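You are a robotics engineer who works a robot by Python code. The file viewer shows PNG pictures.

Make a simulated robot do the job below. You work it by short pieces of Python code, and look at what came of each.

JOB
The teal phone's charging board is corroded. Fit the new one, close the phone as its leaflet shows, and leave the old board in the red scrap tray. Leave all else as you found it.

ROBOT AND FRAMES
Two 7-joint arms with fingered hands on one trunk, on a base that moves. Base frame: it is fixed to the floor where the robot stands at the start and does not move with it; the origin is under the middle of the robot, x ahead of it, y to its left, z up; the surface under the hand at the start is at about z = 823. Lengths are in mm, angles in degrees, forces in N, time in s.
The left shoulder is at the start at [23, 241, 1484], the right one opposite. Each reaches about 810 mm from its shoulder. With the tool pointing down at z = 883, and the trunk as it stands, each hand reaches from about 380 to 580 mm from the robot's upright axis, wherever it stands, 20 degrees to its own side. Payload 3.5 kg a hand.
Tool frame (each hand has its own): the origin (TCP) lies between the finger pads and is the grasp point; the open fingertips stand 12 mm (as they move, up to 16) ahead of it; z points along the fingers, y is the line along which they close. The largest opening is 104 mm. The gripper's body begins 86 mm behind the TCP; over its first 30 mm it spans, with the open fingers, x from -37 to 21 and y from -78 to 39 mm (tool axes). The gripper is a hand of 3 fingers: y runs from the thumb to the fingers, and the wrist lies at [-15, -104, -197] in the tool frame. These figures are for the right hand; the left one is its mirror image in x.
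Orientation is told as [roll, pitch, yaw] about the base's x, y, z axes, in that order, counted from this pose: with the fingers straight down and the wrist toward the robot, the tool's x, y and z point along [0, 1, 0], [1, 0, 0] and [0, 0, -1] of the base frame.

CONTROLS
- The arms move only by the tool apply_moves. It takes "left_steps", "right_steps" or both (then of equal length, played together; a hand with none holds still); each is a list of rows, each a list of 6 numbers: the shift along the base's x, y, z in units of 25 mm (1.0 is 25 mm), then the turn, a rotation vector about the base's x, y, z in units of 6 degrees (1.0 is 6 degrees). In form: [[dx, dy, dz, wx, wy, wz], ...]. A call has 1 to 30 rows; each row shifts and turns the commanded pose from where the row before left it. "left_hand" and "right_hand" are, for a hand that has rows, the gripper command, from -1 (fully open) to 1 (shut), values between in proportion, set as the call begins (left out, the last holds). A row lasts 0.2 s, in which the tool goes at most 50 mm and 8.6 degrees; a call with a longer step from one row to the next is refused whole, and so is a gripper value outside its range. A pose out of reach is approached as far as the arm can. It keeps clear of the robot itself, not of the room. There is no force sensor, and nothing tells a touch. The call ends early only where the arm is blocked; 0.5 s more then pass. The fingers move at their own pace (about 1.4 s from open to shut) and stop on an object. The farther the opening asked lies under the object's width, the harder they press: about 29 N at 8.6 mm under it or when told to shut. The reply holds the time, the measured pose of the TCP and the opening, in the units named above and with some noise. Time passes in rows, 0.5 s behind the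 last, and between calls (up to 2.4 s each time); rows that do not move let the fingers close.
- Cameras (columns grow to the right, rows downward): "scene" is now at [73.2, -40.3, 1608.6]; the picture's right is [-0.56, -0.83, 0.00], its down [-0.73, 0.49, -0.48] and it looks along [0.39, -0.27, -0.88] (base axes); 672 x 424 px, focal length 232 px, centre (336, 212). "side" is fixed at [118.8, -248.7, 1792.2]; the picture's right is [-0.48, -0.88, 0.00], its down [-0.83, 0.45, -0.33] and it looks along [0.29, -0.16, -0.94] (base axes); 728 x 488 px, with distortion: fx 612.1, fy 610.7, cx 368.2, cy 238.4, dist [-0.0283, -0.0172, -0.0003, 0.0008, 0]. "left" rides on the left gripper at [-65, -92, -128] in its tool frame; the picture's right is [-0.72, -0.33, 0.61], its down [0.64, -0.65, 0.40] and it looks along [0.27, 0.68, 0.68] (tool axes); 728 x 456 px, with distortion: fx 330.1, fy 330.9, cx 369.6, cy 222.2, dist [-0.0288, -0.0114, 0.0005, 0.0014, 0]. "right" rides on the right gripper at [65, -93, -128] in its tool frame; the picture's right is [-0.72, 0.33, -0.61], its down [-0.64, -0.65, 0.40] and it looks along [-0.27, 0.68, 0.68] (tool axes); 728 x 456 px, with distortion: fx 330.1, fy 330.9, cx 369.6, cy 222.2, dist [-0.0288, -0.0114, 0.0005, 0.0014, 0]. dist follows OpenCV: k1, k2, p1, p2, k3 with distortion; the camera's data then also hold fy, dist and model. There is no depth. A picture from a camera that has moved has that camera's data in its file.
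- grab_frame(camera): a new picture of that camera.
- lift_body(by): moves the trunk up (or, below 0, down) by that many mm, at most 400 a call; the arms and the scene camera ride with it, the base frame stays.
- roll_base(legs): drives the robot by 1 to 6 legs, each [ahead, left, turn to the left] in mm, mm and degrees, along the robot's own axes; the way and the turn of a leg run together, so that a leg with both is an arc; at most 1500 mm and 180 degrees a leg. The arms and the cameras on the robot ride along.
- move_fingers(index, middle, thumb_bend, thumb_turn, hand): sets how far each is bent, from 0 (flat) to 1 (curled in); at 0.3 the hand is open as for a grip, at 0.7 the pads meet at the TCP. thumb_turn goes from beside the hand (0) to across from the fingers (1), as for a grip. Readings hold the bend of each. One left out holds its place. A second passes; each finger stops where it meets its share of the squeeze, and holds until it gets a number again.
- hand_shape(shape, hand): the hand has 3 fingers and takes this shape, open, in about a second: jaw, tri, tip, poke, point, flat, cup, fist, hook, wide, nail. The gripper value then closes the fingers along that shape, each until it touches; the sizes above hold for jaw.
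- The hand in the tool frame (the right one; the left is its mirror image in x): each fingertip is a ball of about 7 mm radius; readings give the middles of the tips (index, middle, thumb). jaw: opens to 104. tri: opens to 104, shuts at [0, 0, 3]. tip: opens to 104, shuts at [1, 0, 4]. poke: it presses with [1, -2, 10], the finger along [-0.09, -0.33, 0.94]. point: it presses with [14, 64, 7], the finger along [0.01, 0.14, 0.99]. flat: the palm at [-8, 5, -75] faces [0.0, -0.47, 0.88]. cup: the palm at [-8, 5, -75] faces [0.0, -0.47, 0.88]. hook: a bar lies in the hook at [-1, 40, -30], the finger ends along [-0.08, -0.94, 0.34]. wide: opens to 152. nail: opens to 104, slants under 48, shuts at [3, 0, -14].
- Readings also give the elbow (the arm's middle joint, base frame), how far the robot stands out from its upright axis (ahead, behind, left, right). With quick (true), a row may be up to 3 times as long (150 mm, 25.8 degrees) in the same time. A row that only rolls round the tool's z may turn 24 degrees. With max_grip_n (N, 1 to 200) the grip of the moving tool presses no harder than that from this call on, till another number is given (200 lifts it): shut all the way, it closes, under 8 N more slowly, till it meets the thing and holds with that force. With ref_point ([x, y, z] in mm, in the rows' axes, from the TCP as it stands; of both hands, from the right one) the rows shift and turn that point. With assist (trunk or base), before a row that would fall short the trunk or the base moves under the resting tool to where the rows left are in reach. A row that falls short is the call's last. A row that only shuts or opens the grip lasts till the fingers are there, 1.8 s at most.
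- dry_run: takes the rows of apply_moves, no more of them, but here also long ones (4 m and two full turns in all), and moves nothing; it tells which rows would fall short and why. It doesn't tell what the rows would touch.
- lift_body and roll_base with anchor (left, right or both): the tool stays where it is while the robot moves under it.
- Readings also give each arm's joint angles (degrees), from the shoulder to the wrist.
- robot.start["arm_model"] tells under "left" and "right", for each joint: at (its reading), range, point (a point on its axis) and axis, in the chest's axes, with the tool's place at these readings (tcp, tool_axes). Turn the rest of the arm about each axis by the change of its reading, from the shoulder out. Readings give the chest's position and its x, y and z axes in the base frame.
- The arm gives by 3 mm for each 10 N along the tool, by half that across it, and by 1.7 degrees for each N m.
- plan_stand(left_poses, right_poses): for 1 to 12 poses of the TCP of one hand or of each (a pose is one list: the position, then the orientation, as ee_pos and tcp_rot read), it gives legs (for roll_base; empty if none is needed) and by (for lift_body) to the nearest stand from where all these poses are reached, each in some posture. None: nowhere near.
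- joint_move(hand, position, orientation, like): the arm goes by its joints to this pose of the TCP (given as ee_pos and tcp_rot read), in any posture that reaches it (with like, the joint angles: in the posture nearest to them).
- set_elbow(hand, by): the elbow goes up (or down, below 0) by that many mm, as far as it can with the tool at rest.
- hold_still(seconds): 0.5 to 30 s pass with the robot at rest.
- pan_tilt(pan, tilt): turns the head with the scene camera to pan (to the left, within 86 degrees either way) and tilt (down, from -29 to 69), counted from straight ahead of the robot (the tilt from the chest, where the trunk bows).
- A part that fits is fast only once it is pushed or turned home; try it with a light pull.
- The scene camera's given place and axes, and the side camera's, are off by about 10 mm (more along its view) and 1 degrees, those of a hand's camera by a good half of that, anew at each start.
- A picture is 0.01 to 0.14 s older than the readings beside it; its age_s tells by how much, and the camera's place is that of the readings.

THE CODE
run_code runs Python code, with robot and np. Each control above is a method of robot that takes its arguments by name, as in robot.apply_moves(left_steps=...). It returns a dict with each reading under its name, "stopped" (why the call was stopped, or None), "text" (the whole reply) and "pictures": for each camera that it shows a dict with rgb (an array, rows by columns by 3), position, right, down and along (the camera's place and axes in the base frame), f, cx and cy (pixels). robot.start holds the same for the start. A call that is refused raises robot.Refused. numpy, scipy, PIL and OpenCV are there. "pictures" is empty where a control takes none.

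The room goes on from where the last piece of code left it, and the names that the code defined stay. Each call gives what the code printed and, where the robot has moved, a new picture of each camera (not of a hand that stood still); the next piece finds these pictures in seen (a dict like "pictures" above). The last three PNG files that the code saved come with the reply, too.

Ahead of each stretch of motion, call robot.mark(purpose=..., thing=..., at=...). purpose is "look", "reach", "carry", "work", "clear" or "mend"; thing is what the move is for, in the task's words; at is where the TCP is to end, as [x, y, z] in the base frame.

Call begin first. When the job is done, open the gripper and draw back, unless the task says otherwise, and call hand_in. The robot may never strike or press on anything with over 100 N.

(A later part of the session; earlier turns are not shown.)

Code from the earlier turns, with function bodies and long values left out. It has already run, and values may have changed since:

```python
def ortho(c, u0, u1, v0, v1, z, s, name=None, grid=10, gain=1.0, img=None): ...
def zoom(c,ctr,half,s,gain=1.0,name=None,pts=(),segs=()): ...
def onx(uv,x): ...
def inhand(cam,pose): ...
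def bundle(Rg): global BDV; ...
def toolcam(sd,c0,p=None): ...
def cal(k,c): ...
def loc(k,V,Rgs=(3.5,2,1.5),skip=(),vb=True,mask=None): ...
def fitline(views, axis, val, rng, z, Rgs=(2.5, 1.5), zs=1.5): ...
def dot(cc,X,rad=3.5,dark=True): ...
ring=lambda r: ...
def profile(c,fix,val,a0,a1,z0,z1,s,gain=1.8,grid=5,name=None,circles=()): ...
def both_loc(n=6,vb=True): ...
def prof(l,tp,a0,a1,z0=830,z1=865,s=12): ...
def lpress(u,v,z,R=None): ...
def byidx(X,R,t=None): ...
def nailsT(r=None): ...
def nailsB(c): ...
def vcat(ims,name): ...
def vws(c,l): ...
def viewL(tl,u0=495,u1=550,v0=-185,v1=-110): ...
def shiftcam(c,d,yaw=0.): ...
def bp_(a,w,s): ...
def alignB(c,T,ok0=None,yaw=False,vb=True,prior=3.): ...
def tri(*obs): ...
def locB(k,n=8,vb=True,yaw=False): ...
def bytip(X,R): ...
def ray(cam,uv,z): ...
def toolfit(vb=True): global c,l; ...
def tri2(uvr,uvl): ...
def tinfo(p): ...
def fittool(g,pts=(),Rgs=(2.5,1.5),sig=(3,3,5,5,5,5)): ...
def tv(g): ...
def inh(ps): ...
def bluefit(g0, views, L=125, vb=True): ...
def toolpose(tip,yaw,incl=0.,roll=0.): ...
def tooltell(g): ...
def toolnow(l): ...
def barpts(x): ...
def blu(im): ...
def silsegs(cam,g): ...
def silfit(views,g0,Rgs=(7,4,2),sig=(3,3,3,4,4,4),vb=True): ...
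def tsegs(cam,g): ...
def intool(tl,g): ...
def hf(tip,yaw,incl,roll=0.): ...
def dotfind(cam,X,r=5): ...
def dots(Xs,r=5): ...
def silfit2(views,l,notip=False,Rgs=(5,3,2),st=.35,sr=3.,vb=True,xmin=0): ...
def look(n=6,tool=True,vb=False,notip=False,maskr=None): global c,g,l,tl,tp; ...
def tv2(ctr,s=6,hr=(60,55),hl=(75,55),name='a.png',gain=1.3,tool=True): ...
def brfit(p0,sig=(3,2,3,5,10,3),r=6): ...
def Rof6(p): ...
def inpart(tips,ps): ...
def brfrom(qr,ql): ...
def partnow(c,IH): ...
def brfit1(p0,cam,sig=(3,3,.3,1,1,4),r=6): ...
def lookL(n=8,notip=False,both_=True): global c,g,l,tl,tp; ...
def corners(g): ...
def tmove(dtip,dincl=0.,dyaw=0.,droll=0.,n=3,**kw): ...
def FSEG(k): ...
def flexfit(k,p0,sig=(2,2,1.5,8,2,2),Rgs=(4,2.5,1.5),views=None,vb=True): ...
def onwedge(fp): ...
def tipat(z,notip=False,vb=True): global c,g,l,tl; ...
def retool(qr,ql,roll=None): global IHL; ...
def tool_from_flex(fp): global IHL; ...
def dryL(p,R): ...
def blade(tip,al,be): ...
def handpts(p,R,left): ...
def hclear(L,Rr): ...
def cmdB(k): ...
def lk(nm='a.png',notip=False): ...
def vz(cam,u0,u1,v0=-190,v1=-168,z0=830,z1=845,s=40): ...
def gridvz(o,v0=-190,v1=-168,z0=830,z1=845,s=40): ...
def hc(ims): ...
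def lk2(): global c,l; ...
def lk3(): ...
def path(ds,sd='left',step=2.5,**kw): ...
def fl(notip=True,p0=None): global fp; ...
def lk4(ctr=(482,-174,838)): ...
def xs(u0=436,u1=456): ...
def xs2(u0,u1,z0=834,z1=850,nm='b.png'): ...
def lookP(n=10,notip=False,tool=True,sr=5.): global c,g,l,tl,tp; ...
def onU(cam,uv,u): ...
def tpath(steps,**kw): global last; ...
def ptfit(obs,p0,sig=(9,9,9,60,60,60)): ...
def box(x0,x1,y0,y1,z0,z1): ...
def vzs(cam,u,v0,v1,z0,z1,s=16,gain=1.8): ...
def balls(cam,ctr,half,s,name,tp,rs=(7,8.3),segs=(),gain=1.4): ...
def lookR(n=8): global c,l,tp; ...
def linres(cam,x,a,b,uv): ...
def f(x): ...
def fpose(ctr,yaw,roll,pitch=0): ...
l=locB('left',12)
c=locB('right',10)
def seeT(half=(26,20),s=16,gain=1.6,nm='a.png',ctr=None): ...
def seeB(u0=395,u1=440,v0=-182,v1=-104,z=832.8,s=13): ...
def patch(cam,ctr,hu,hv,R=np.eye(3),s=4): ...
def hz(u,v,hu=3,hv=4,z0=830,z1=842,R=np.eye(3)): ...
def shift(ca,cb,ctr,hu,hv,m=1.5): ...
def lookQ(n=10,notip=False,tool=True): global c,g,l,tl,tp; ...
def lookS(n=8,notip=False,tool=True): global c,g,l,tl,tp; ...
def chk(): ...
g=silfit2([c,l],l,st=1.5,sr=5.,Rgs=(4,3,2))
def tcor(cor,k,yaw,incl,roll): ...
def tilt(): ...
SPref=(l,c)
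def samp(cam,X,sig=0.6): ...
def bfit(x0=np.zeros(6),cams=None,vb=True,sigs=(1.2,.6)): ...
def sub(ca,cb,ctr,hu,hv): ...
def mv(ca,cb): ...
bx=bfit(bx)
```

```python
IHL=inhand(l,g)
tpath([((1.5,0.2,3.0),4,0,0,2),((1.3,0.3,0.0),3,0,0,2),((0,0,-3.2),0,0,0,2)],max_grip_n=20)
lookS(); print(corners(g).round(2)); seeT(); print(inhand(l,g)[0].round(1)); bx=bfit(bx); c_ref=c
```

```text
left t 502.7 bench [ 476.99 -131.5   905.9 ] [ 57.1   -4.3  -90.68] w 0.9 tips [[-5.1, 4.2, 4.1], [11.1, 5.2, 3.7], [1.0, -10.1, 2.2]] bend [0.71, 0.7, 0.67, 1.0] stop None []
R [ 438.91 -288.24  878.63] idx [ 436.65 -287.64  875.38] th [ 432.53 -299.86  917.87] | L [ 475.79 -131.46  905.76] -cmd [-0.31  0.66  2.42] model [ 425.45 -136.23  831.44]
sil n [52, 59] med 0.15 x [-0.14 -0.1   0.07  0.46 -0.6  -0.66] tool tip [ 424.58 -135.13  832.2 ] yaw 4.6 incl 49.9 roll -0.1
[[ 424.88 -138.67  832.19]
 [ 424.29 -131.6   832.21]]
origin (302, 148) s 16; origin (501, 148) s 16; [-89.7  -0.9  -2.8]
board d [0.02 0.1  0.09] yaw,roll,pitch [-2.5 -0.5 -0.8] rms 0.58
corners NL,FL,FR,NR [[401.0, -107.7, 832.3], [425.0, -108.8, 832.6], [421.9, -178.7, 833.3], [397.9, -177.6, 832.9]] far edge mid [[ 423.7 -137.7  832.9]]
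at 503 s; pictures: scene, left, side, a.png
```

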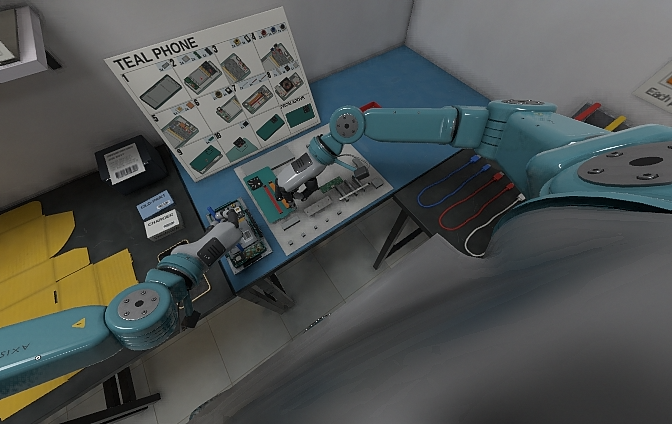

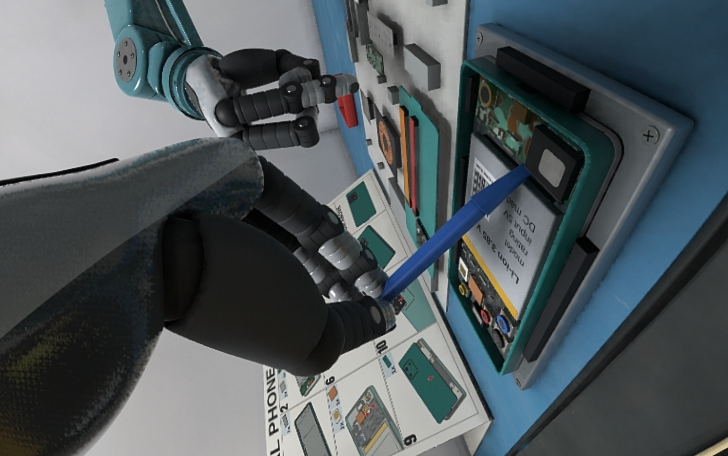

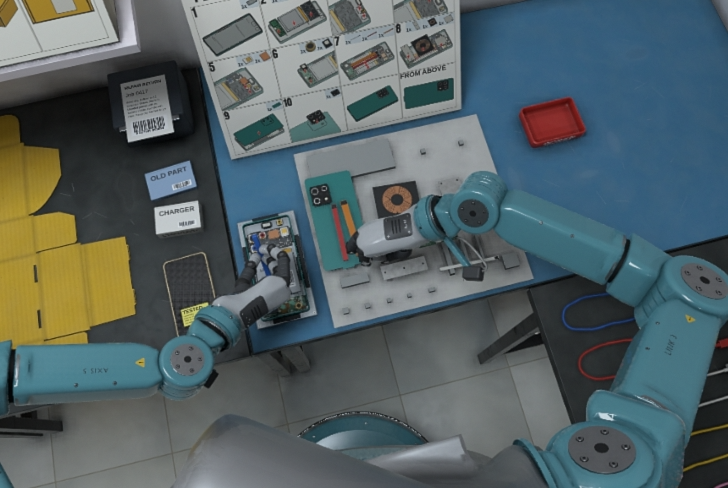

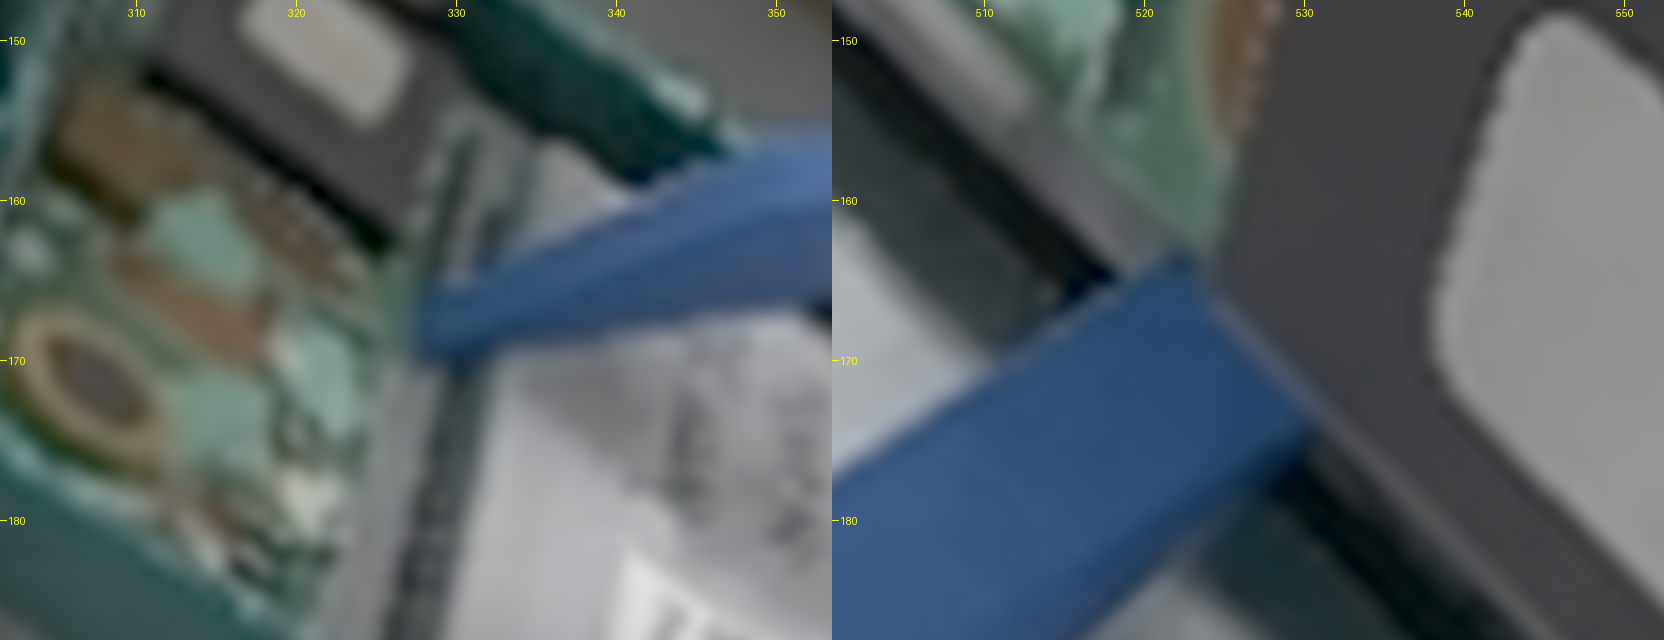

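```python
for nm,ctr,hu,hv in(('NRcorner',(399,-180,838),6,5),('barcode',(452,-160,835.8),8,8),('cams',(545,-120,837),8,8),('screw',(385,-95,828.2),5,5),('motor',(406,-167.4,835.7),5,5)):
    print(nm,shift(SPref[0],l,ctr,hu,hv,2),shift(SPref[1],c,ctr,hu,hv,2))
vcat([ortho(SPref[1],392,440,-185,-104,832.7,12,grid=5,gain=1.6),ortho(c,392,440,-185,-104,832.7,12,grid=5,gain=1.6)],'b.png')
```

```text
NRcorner (array([0.9, 0.2]), 0.81) (array([-0.1, -0.1]), 0.92)
barcode (array([0.2, 2. ]), 0.48) (array([ 0.5, -0.5]), 0.66)
cams (array([-2. ,  0.8]), 0.28) (array([0.4, 0.7]), 1.0)
screw (array([0. , 1.1]), 0.67) (array([ 0.1, -0.1]), 0.98)
motor (array([-0.9,  0.3]), 0.77) (array([-0.9,  0.3]), 0.96)
at 503 s; pictures: b.png
```

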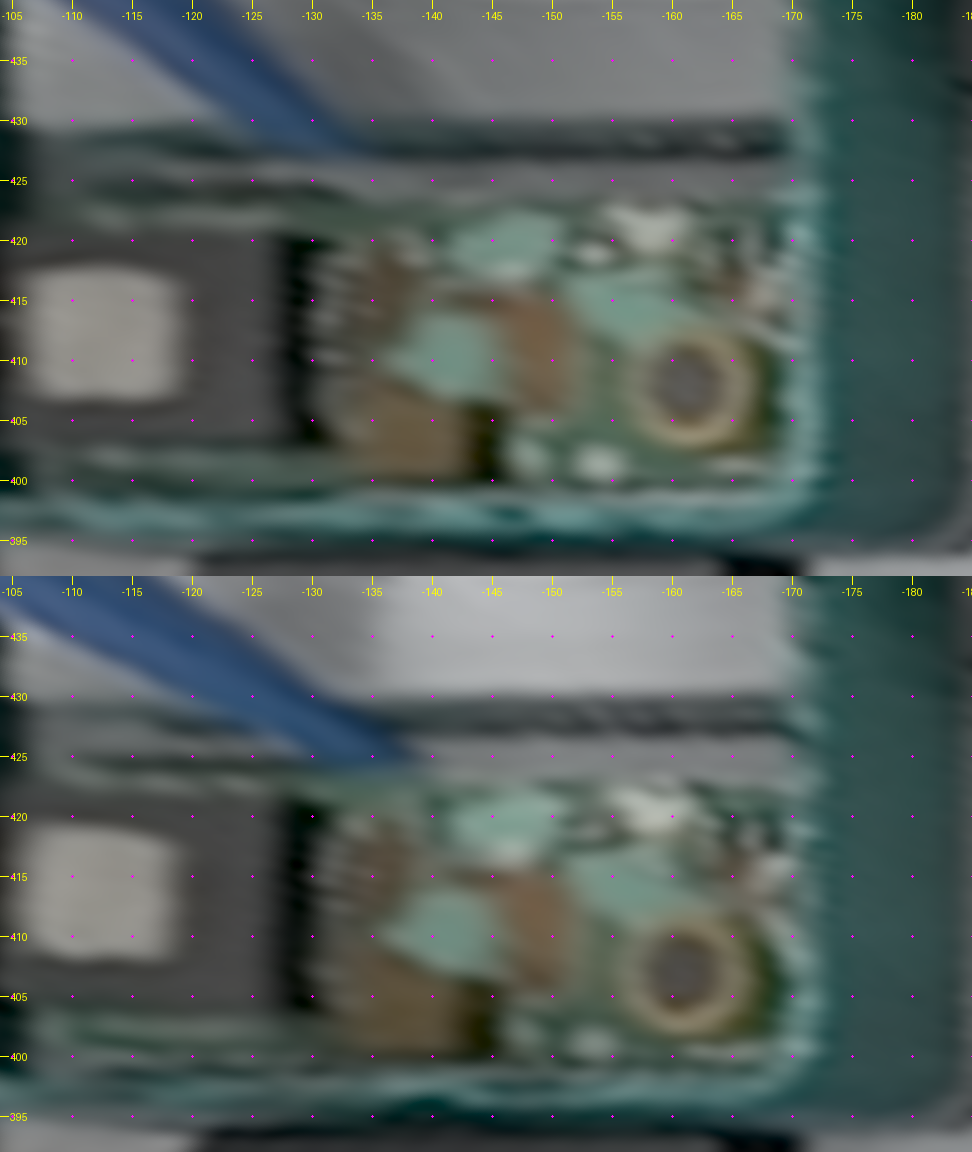

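```python
IHL=inhand(l,g)
tpath([((-1.9,-0.5,-1.7),0,0,0,3)],max_grip_n=20)
lookS(); print(corners(g).round(2)); seeT(); print(inhand(l,g)[0].round(1)); bx=bfit(bx); mv(c_ref,c); c_ref=c
```

```text
left t 503.5 bench [ 476.25 -132.62  904.5 ] [ 57.3   -4.3  -90.68] w 0.8 tips [[-4.6, 4.0, 3.0], [11.1, 5.2, 3.7], [1.0, -10.1, 2.2]] bend [0.71, 0.7, 0.67, 1.0] stop None []
R [ 438.96 -288.19  878.55] idx [ 436.7  -287.58  875.29] th [ 432.59 -299.8   917.79] | L [ 475.95 -132.78  904.38] -cmd [ 1.75 -0.16  2.74] model [ 425.06 -136.61  830.61]
sil n [54, 59] med 0.17 x [-0.55  0.09 -0.06  0.5  -0.84 -0.97] tool tip [ 424.25 -135.17  831.86] yaw 3.3 incl 49.3 roll -0.5
[[ 424.48 -138.71  831.83]
 [ 424.01 -131.63  831.88]]
origin (301, 148) s 16; origin (501, 149) s 16; [-89.   -2.3  -4.2]
board d [0.02 0.12 0.1 ] yaw,roll,pitch [-2.5 -0.5 -0.8] rms 0.56
corners NL,FL,FR,NR [[401.0, -107.7, 832.3], [425.0, -108.7, 832.7], [421.9, -178.7, 833.3], [398.0, -177.6, 832.9]] far edge mid [[ 423.7 -137.7  832.9]]
bg [0.01 0.03] {'far': [-0.06, -0.02], 'mid': [-0.14, 0.02], 'near': [-0.15, -0.06], 'spk': [-0.17, -0.02], 'mot': [-0.12, -0.07]}
at 504 s; pictures: scene, side, a.png
```

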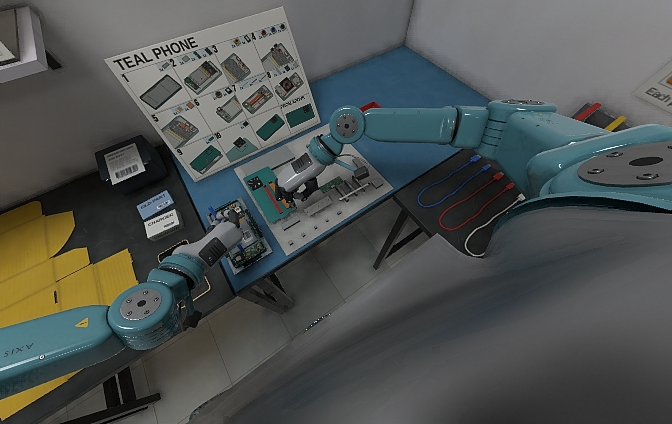

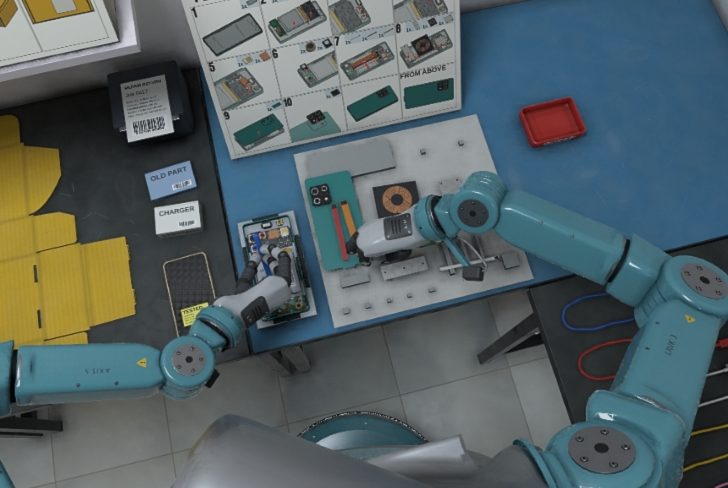

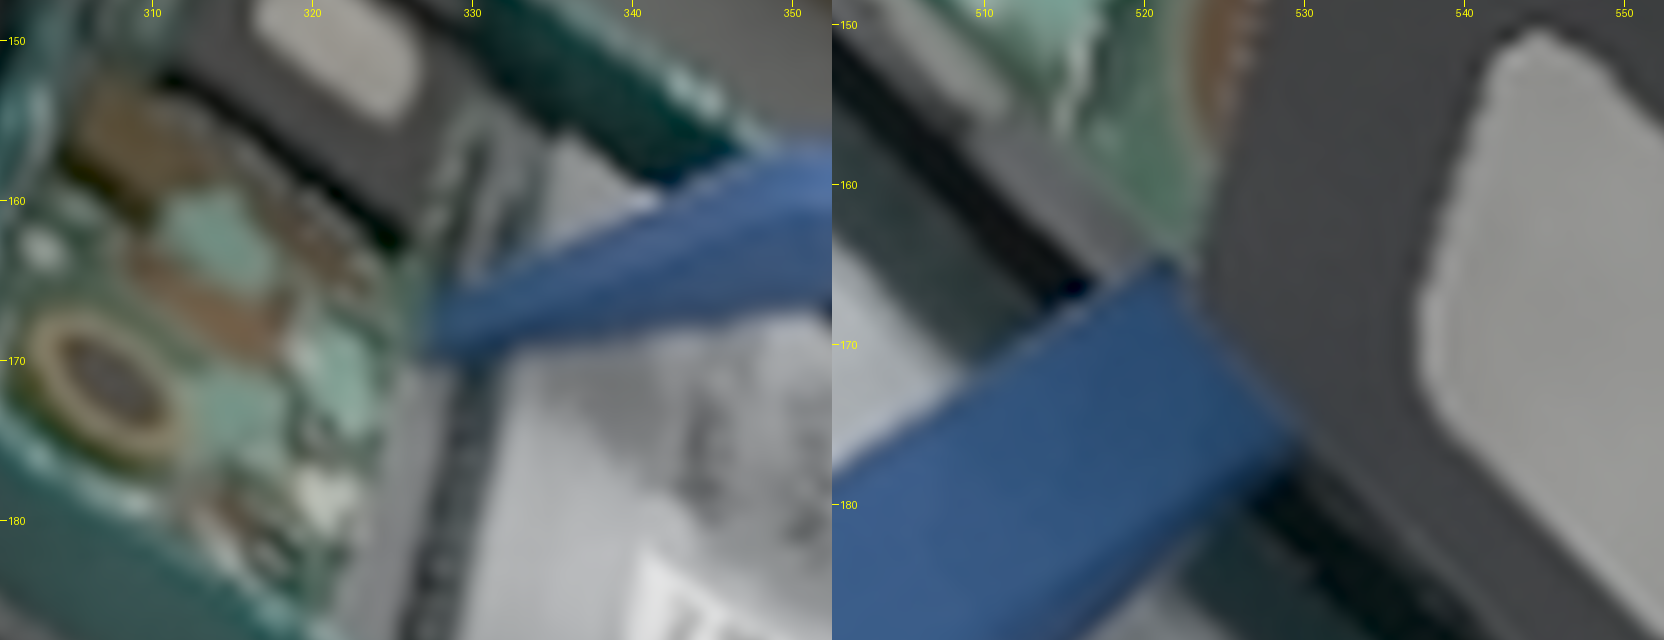

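```python
IHL=inhand(l,g)
tpath([((-2.0,0,0.3),0,1.5,0,3)],max_grip_n=20)
lookS(); print(corners(g).round(2)); seeT(); print(inhand(l,g)[0].round(1)); bx=bfit(bx); mv(c_ref,c); c_ref=c
```

```text
left t 504.4 bench [ 475.73 -131.83  904.3 ] [ 57.6   -4.2  -89.28] w 1.4 tips [[-4.6, 4.0, 3.0], [10.9, 4.9, 3.4], [1.0, -10.1, 2.2]] bend [0.71, 0.71, 0.67, 1.0] stop None []
R [ 438.96 -288.1   878.52] idx [ 436.69 -287.49  875.27] th [ 432.58 -299.71  917.76] | L [ 474.66 -131.77  905.05] -cmd [ 2.53 -0.51  3.11] model [ 423.32 -135.3   832.31]
sil n [54, 59] med 0.18 x [-0.29 -0.14  0.05  0.51  0.62  0.04] tool tip [ 424.27 -135.17  831.93] yaw 4.6 incl 50.2 roll -0.1
[[ 424.56 -138.7   831.93]
 [ 423.98 -131.63  831.94]]
origin (301, 148) s 16; origin (501, 151) s 16; [-88.8  -2.4  -3.2]
board d [0.03 0.13 0.09] yaw,roll,pitch [-2.4 -0.4 -0.8] rms 0.59
corners NL,FL,FR,NR [[401.0, -107.7, 832.4], [424.9, -108.7, 832.7], [422.0, -178.6, 833.2], [398.0, -177.6, 832.9]] far edge mid [[ 423.7 -137.7  832.9]]
bg [-0.1  -0.13] {'far': [0.13, 0.12], 'mid': [0.19, 0.06], 'near': [0.12, 0.04], 'spk': [0.05, 0.01], 'mot': [0.1, 0.09]}
at 504 s; pictures: scene, side, a.png
```

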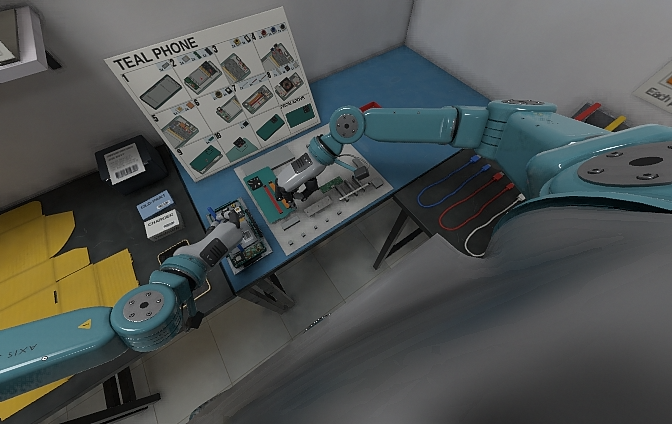

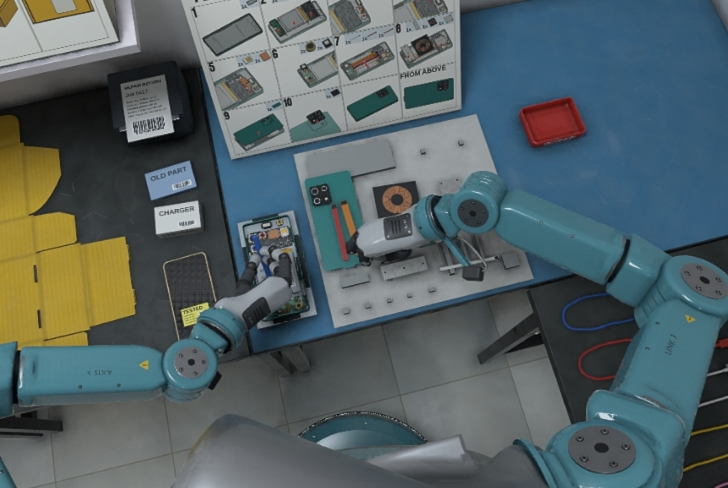

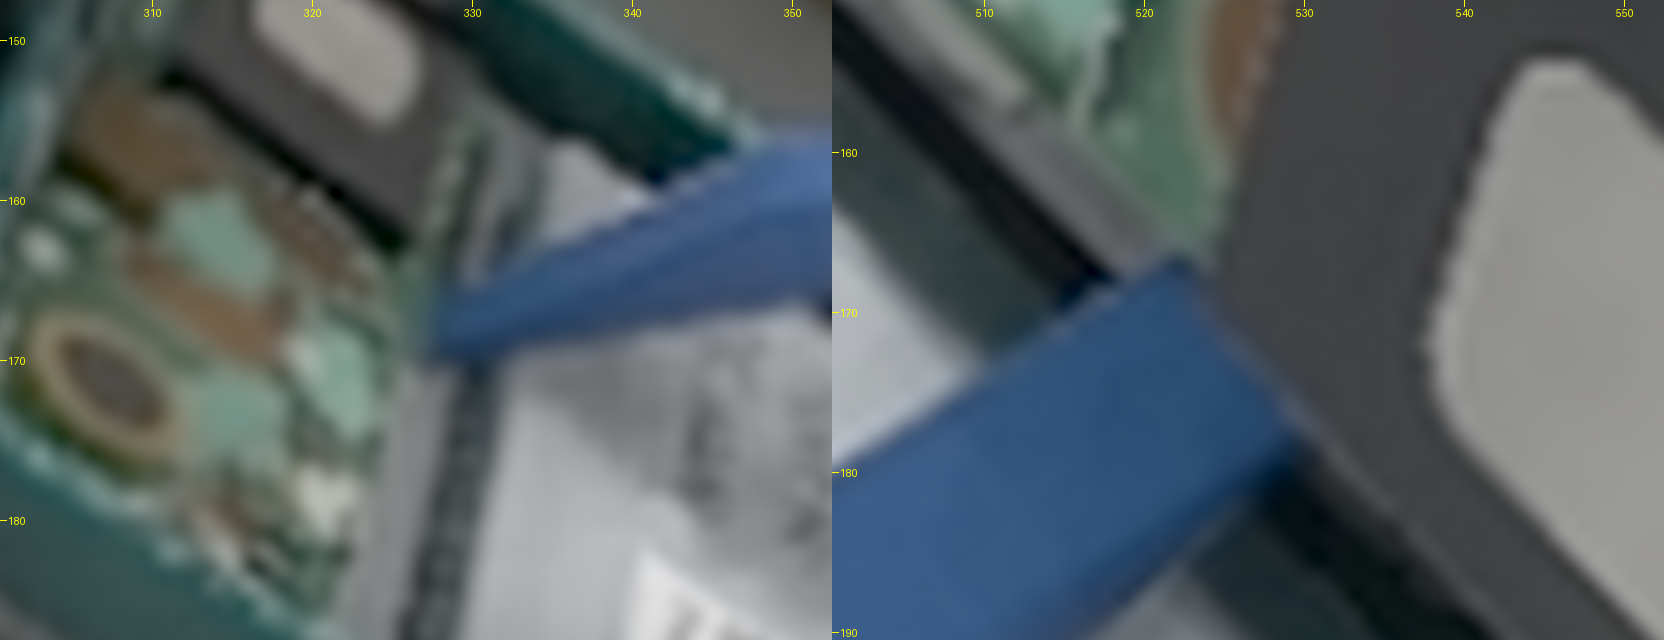

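```python
IHL=inhand(l,g)
tpath([((-0.2,0,0.3),-14,-1,0,6)],max_grip_n=20)
lookS(); print(corners(g).round(2)); seeT(); print(inhand(l,g)[0].round(1)); bx=bfit(bx); mv(c_ref,c); c_1=c
```

```text
left t 506.1 bench [ 490.72 -132.21  891.  ] [ 43.4   -4.8  -89.38] w 1.3 tips [[-4.6, 4.0, 3.0], [12.0, 5.2, 2.3], [1.0, -10.1, 2.2]] bend [0.71, 0.71, 0.67, 1.0] stop None []
R [ 438.95 -288.22  878.68] idx [ 436.69 -287.62  875.42] th [ 432.57 -299.83  917.92] | L [ 489.96 -132.36  891.53] -cmd [ 1.93 -1.2   3.8 ] model [ 423.13 -135.41  833.03]
sil n [51, 58] med 0.20 x [ 0.15 -0.25  0.26  0.03  0.58  0.1 ] tool tip [ 423.45 -135.29  832.4 ] yaw 3.4 incl 36.6 roll -0.4
[[ 423.68 -138.83  832.37]
 [ 423.23 -131.75  832.42]]
origin (301, 148) s 16; origin (502, 152) s 16; [-89.   -2.6  -2.5]
board d [-0.64 -0.06  0.17] yaw,roll,pitch [-1.8 -0.4 -1. ] rms 0.29
corners NL,FL,FR,NR [[399.9, -108.0, 832.4], [423.9, -108.8, 832.8], [421.7, -178.7, 833.3], [397.7, -178.0, 832.9]] far edge mid [[ 423.  -137.7  833. ]]
bg [-0.19  0.08] {'far': [-0.34, 0.8], 'mid': [-0.79, -0.05], 'near': [-0.44, -0.13], 'spk': [-1.09, 0.03], 'mot': [0.01, 0.22]}
at 506 s; pictures: scene, left, side, a.png
```

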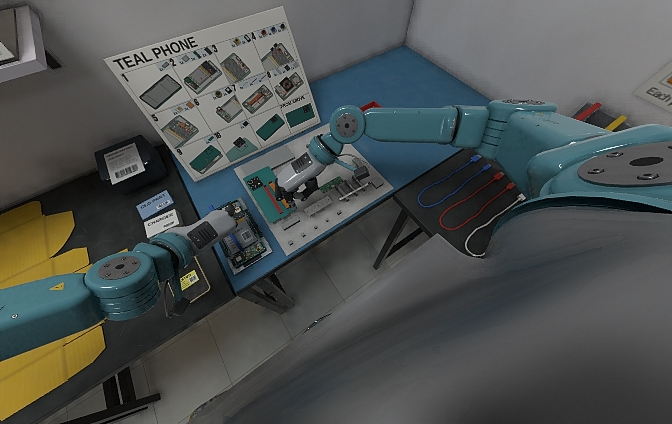

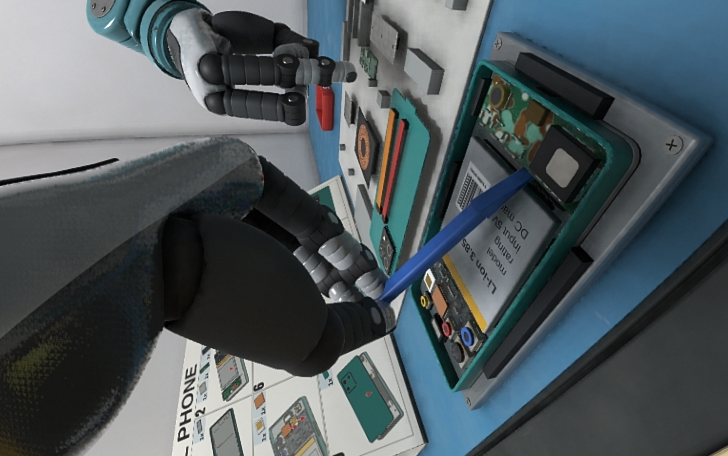

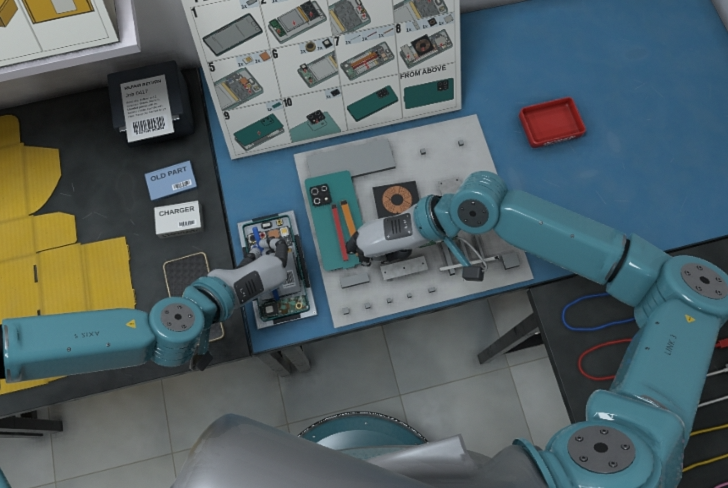

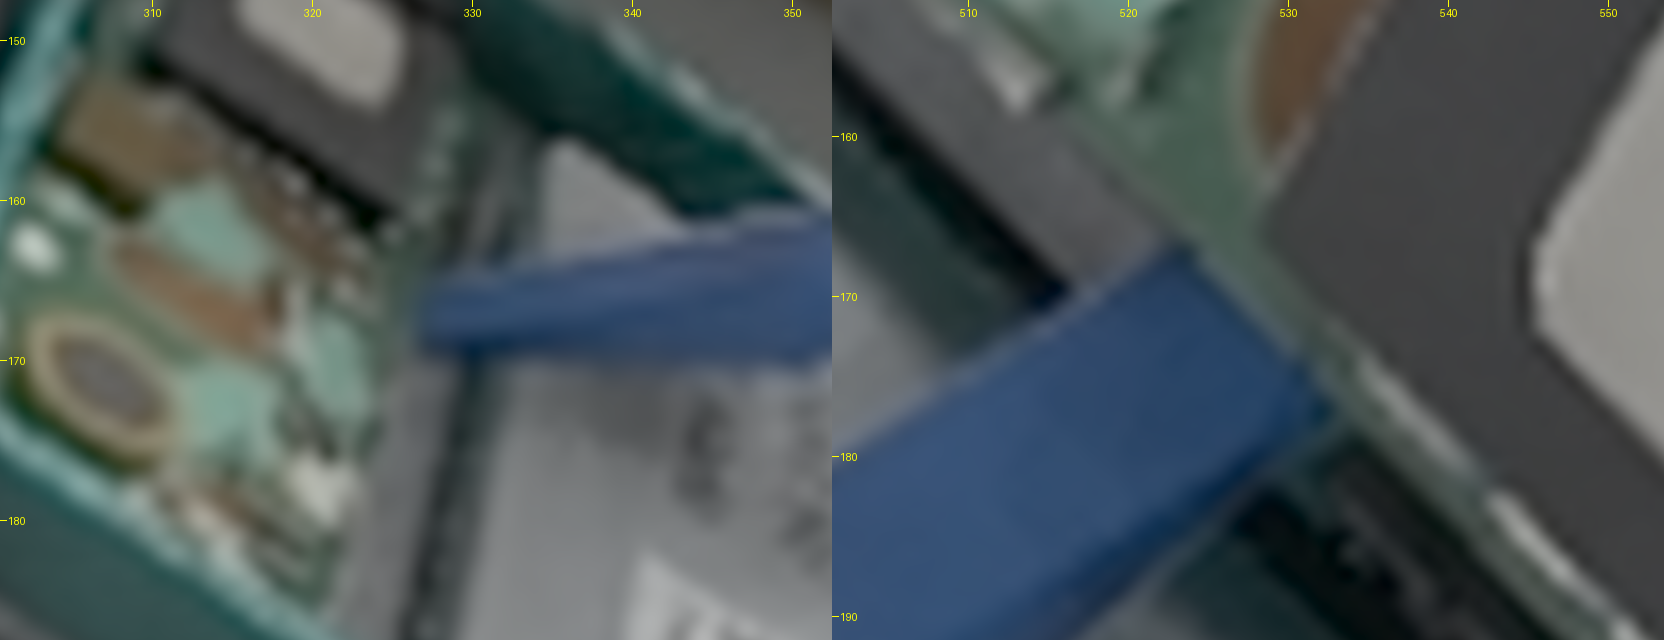

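```python
IHL=inhand(l,g)
tpath([((0.4,0,0.6),-8,0,0,5)],max_grip_n=20)
lookS(); print(corners(g).round(2)); seeT(); print(inhand(l,g)[0].round(1)); bx=bfit(bx); mv(c_ref,c); c_2=c
```

```text
left t 507.6 bench [ 497.81 -128.89  880.8 ] [ 35.5   -5.3  -88.58] w 0.1 tips [[-2.4, 3.4, 3.9], [12.1, 5.8, 4.2], [1.0, -10.1, 2.2]] bend [0.7, 0.71, 0.67, 1.0] stop None []
R [ 438.86 -287.97  878.6 ] idx [ 436.6  -287.37  875.34] th [ 432.48 -299.58  917.84] | L [ 497.19 -129.87  880.7 ] -cmd [1.24 0.81 2.24] model [ 423.39 -133.65  831.03]
sil n [52, 57] med 0.19 x [-0.78 -0.29  0.01  1.04 -1.23  1.28] tool tip [ 423.17 -135.56  833.2 ] yaw 5.1 incl 27.6 roll 1.2
[[ 423.45 -139.1   833.27]
 [ 422.9  -132.02  833.12]]
origin (301, 147) s 16; origin (496, 148) s 16; [-88.   -0.5  -4.3]
board d [-0.77 -0.06  0.78] yaw,roll,pitch [-1.7 -0.  -3.7] rms 0.23
corners NL,FL,FR,NR [[399.8, -108.0, 832.7], [423.7, -108.7, 834.2], [421.6, -178.7, 834.2], [397.7, -178.0, 832.7]] far edge mid [[ 422.8 -137.7  834.2]]
bg [-0.09 -0.06] {'far': [-0.01, 2.04], 'mid': [-0.74, 0.41], 'near': [-0.42, 0.01], 'spk': [-1.04, 1.24], 'mot': [-0.24, 0.89]}
at 508 s; pictures: scene, left, side, a.png
```

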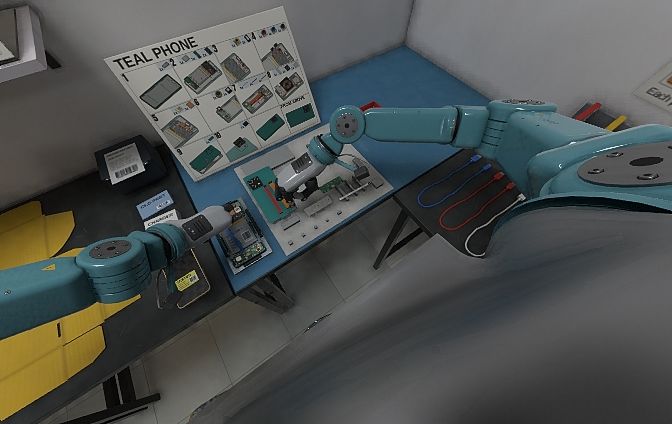

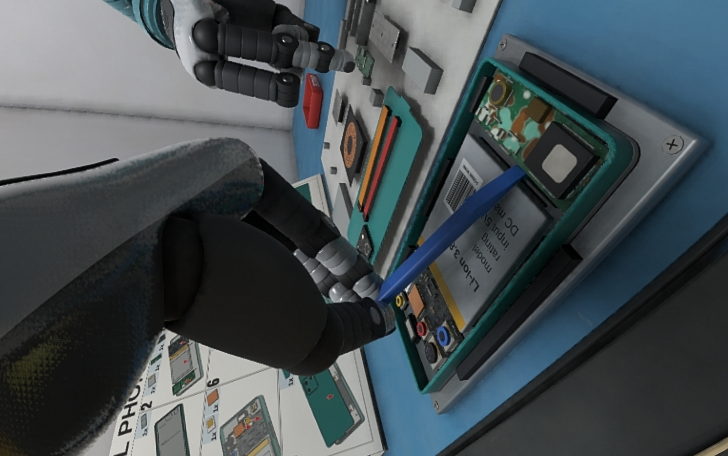

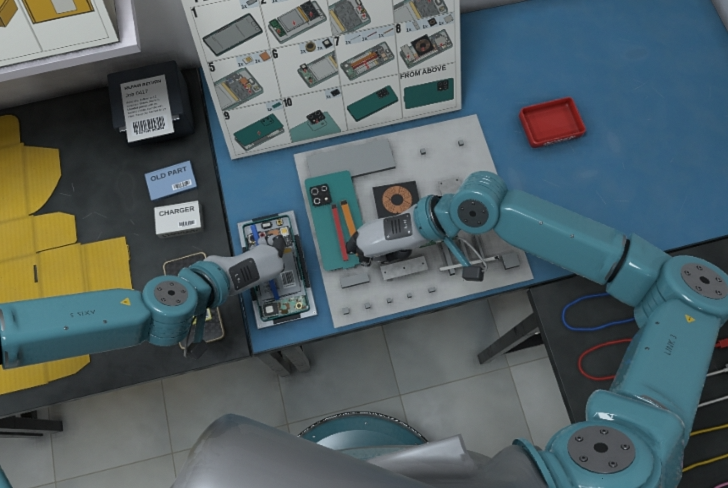

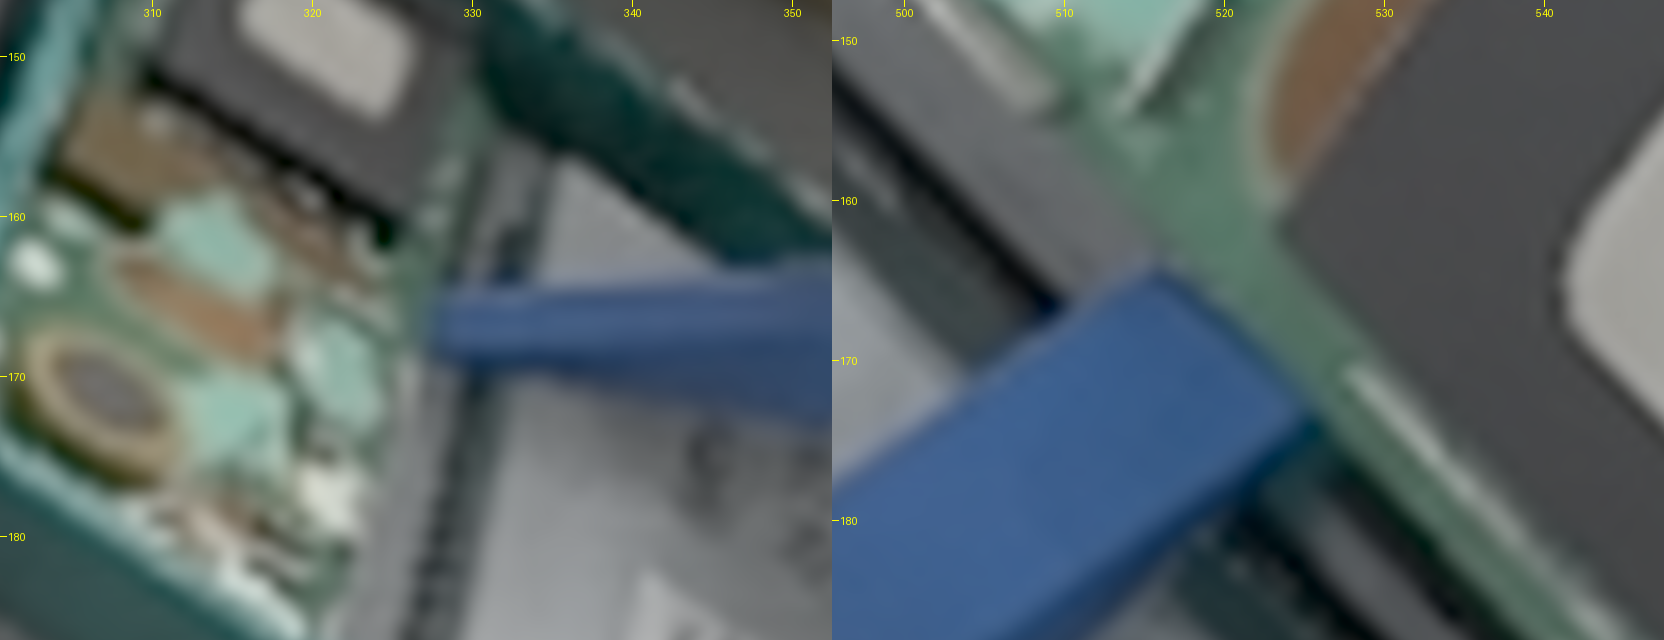

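```python
IHL=inhand(l,g)
tpath([((0,0,0.6),0,-8,-14,5),((-0.9,0,-0.3),0,-13,0,5)],max_grip_n=20)
lookS(); print(corners(g).round(2)); seeT(); print(inhand(l,g)[0].round(1)); bx=bfit(bx); c_2=c
zoom(l,(385,290),(45,45),8,gain=1.8,name='b.png')
```

```text
left t 510.2 bench [ 491.58 -159.29  877.9 ] [  35.3     7.5  -103.18] w 0.4 tips [[-4.0, 4.3, 4.2], [11.5, 4.4, 3.2], [-0.6, -10.8, 3.5]] bend [0.71, 0.71, 0.67, 1.0] stop None []
R [ 438.92 -288.04  878.61] idx [ 436.66 -287.44  875.35] th [ 432.54 -299.65  917.85] | L [ 492.01 -159.4   879.18] -cmd [0.16 0.16 0.82] model [ 421.09 -135.89  832.45]
sil n [48, 57] med 0.17 x [ 0.78 -0.18 -1.11  0.73 -1.51  0.35] tool tip [ 419.61 -136.23  833.19] yaw -15.4 incl 25.9 roll -10.7
[[ 418.99 -139.66  832.53]
 [ 420.23 -132.79  833.85]]
origin (298, 145) s 16; origin (495, 144) s 16; [-88.7   0.1  -5.8]
board d [-0.14 -0.15  0.1 ] yaw,roll,pitch [-1.4  1.  -1.1] rms 0.29
corners NL,FL,FR,NR [[400.1, -108.2, 833.2], [424.1, -108.8, 833.7], [422.5, -178.7, 832.4], [398.5, -178.1, 831.9]] far edge mid [[ 423.4 -137.7  833.1]]
origin (340, 245) s 8;
at 510 s; pictures: scene, left, side, a.png, b.png
```

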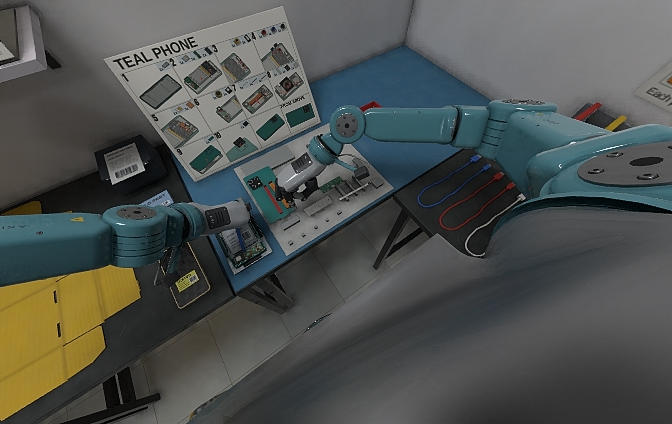

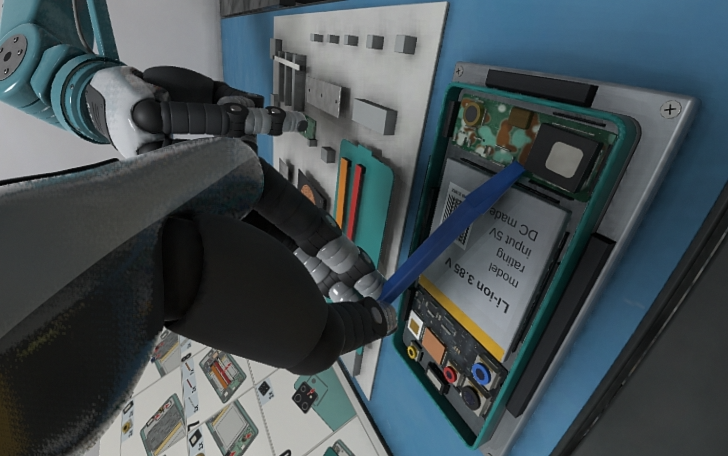

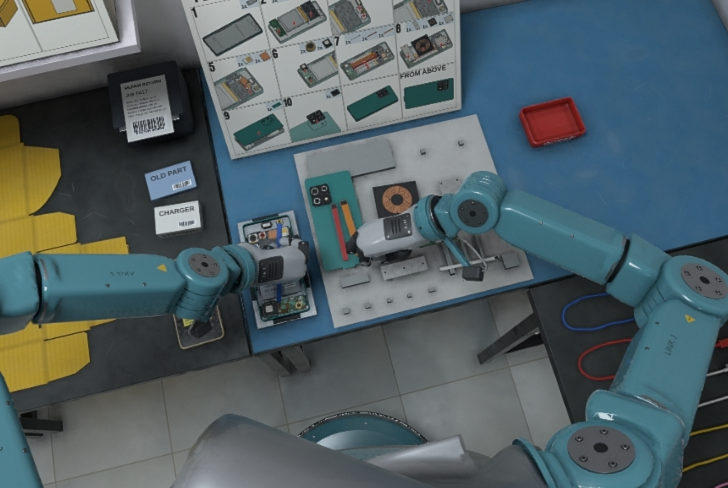

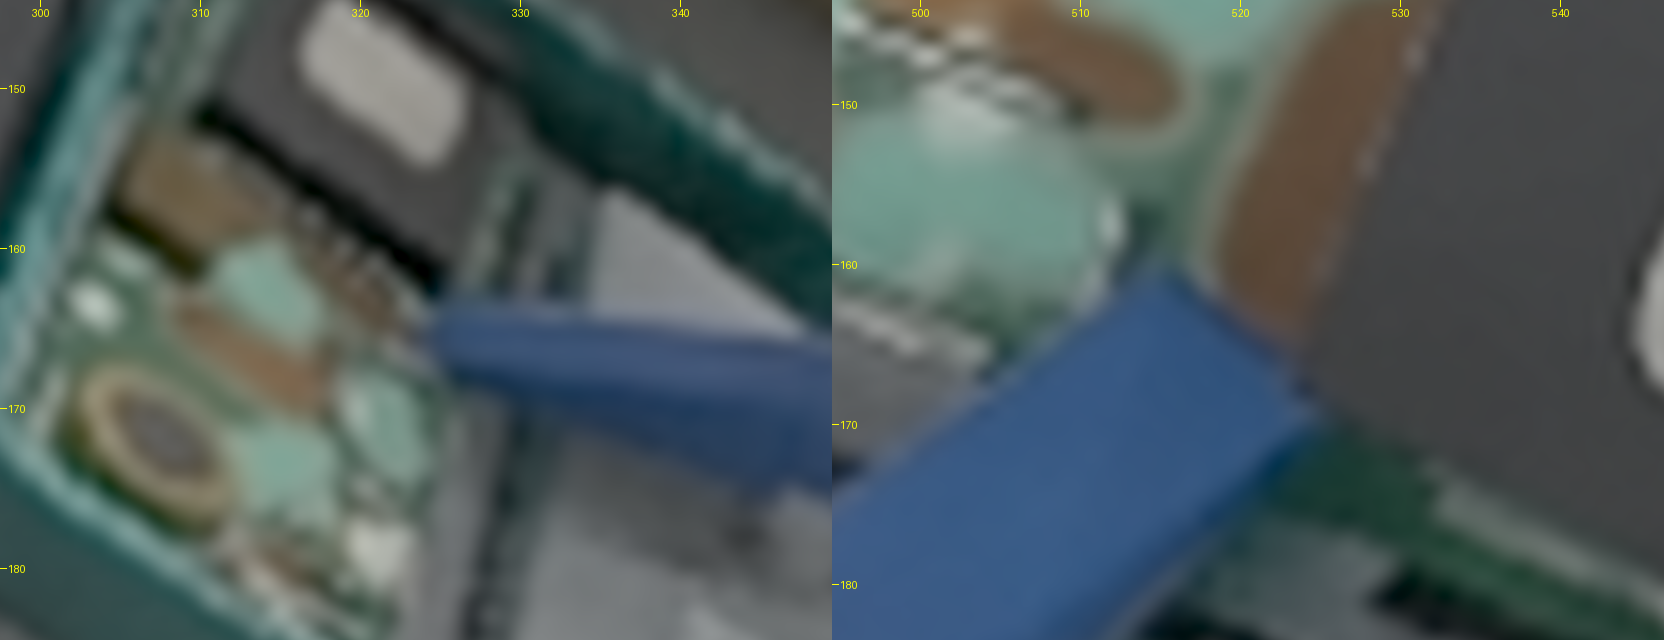

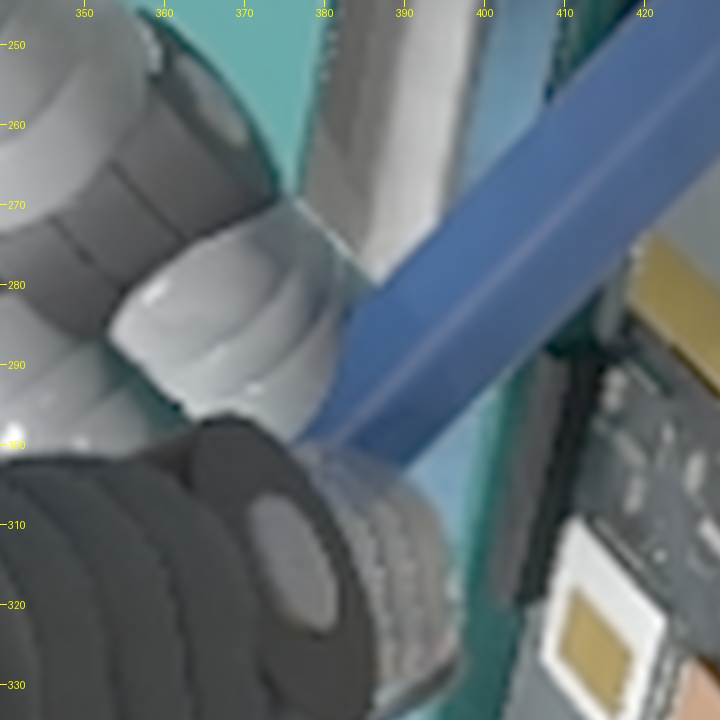

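```python
chk(); mv(c_ref,c); seeB(); print(hz(412,-121.5,6,7,833,840),hz(406.5,-167.4,4,4,833,840),hz(402.5,-144,3,4,833,840))
```

```text
spk (array([0.7, 0.3]), 0.98) (array([0.8, 0.9]), 0.99)
board (array([-0.2,  0.1]), 0.98) (array([-0.1,  0. ]), 0.98)
motor (array([-0.7,  0.2]), 0.92) (array([-0.6,  0. ]), 0.96)
batt (array([-0.3,  0.2]), 0.84) (array([ 0.1, -0.8]), 0.88)
bg [ 0.03 -0.05] {'far': [0.25, 0.13], 'mid': [-0.2, -0.59], 'near': [0.17, -0.19], 'spk': [-0.47, 0.41], 'mot': [0.35, 0.12]}
(np.float64(836.4), 0.99) (np.float64(836.3), 0.45) (np.float64(839.9), 0.53)
at 510 s; pictures: b.png
```

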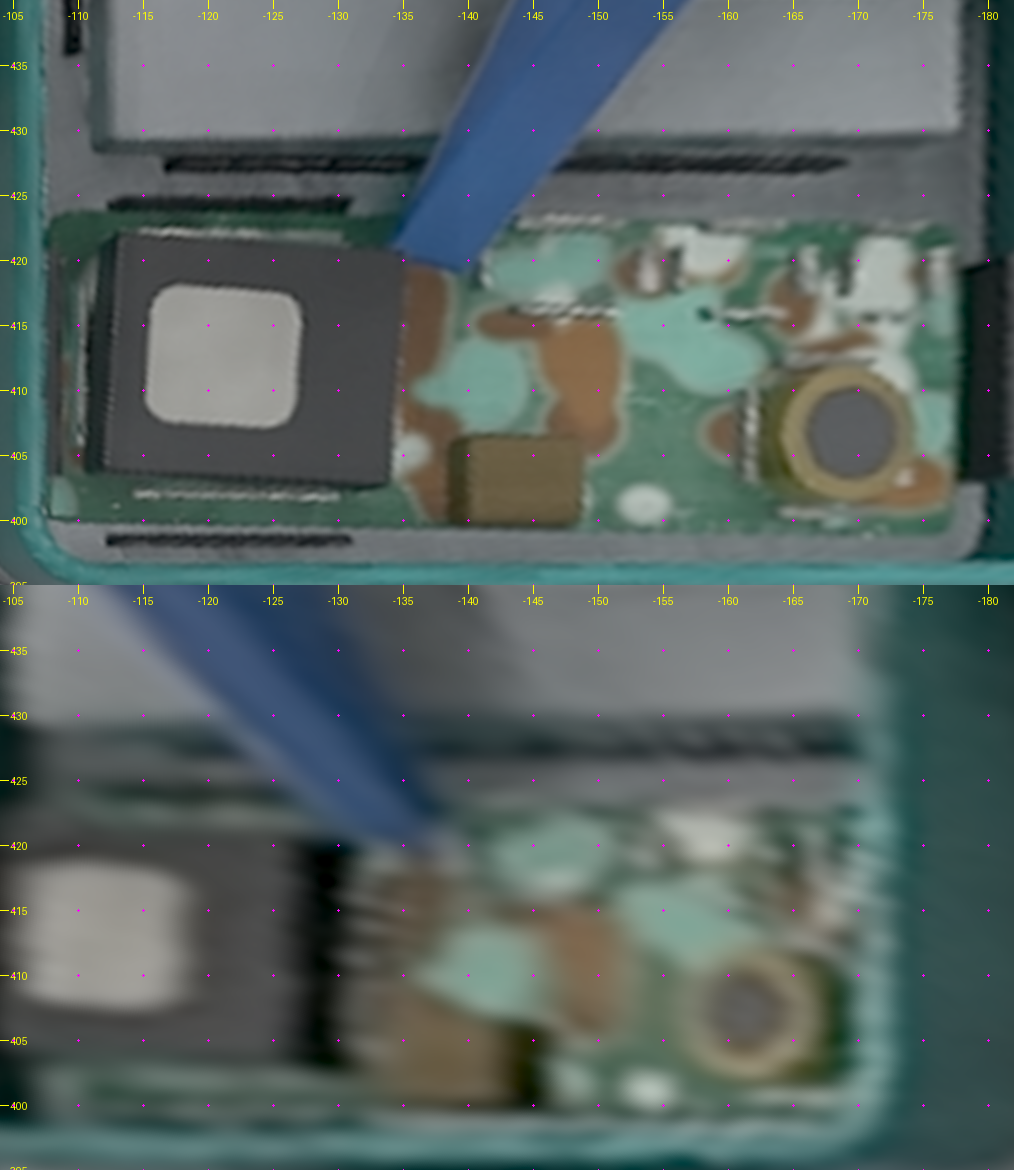

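```python
IHL=inhand(l,g)
tpath([((1.5,0,3.0),1,1,1,2),((4.0,0,-0.5),17.5,16.5,10,6)],max_grip_n=20)
lookS(); print(corners(g).round(2)); seeT(); print(inhand(l,g)[0].round(1)); bx=bfit(bx)
```

```text
left t 512.2 bench [ 482.3  -135.57  904.8 ] [ 53.6   -1.6  -91.38] w 0.4 tips [[-6.7, 5.9, 3.6], [11.0, 3.7, 3.1], [-0.5, -9.7, 1.9]] bend [0.7, 0.71, 0.67, 1.0] stop None []
R [ 438.75 -287.92  878.68] idx [ 436.49 -287.31  875.42] th [ 432.37 -299.54  917.91] | L [ 482.88 -136.15  904.61] -cmd [ 0.8  -0.37  1.64] model [ 425.27 -136.67  836.97]
sil n [50, 65] med 0.22 x [ 2.4  -0.09 -1.55 -2.37 -7.09  4.73] tool tip [ 417.36 -144.9   842.86] yaw 8.1 incl 37.0 roll 0.8
[[ 417.82 -148.42  842.9 ]
 [ 416.89 -141.38  842.81]]
origin (301, 142) s 16; origin (474, 120) s 16; [-88.7   8.6 -15.3]
board d [-0.13 -0.19  0.14] yaw,roll,pitch [-1.3  1.  -1.1] rms 0.88
corners NL,FL,FR,NR [[400.1, -108.2, 833.2], [424.1, -108.8, 833.7], [422.5, -178.8, 832.5], [398.5, -178.2, 832.0]] far edge mid [[ 423.4 -137.8  833.2]]
at 512 s; pictures: scene, left, side, a.png
```

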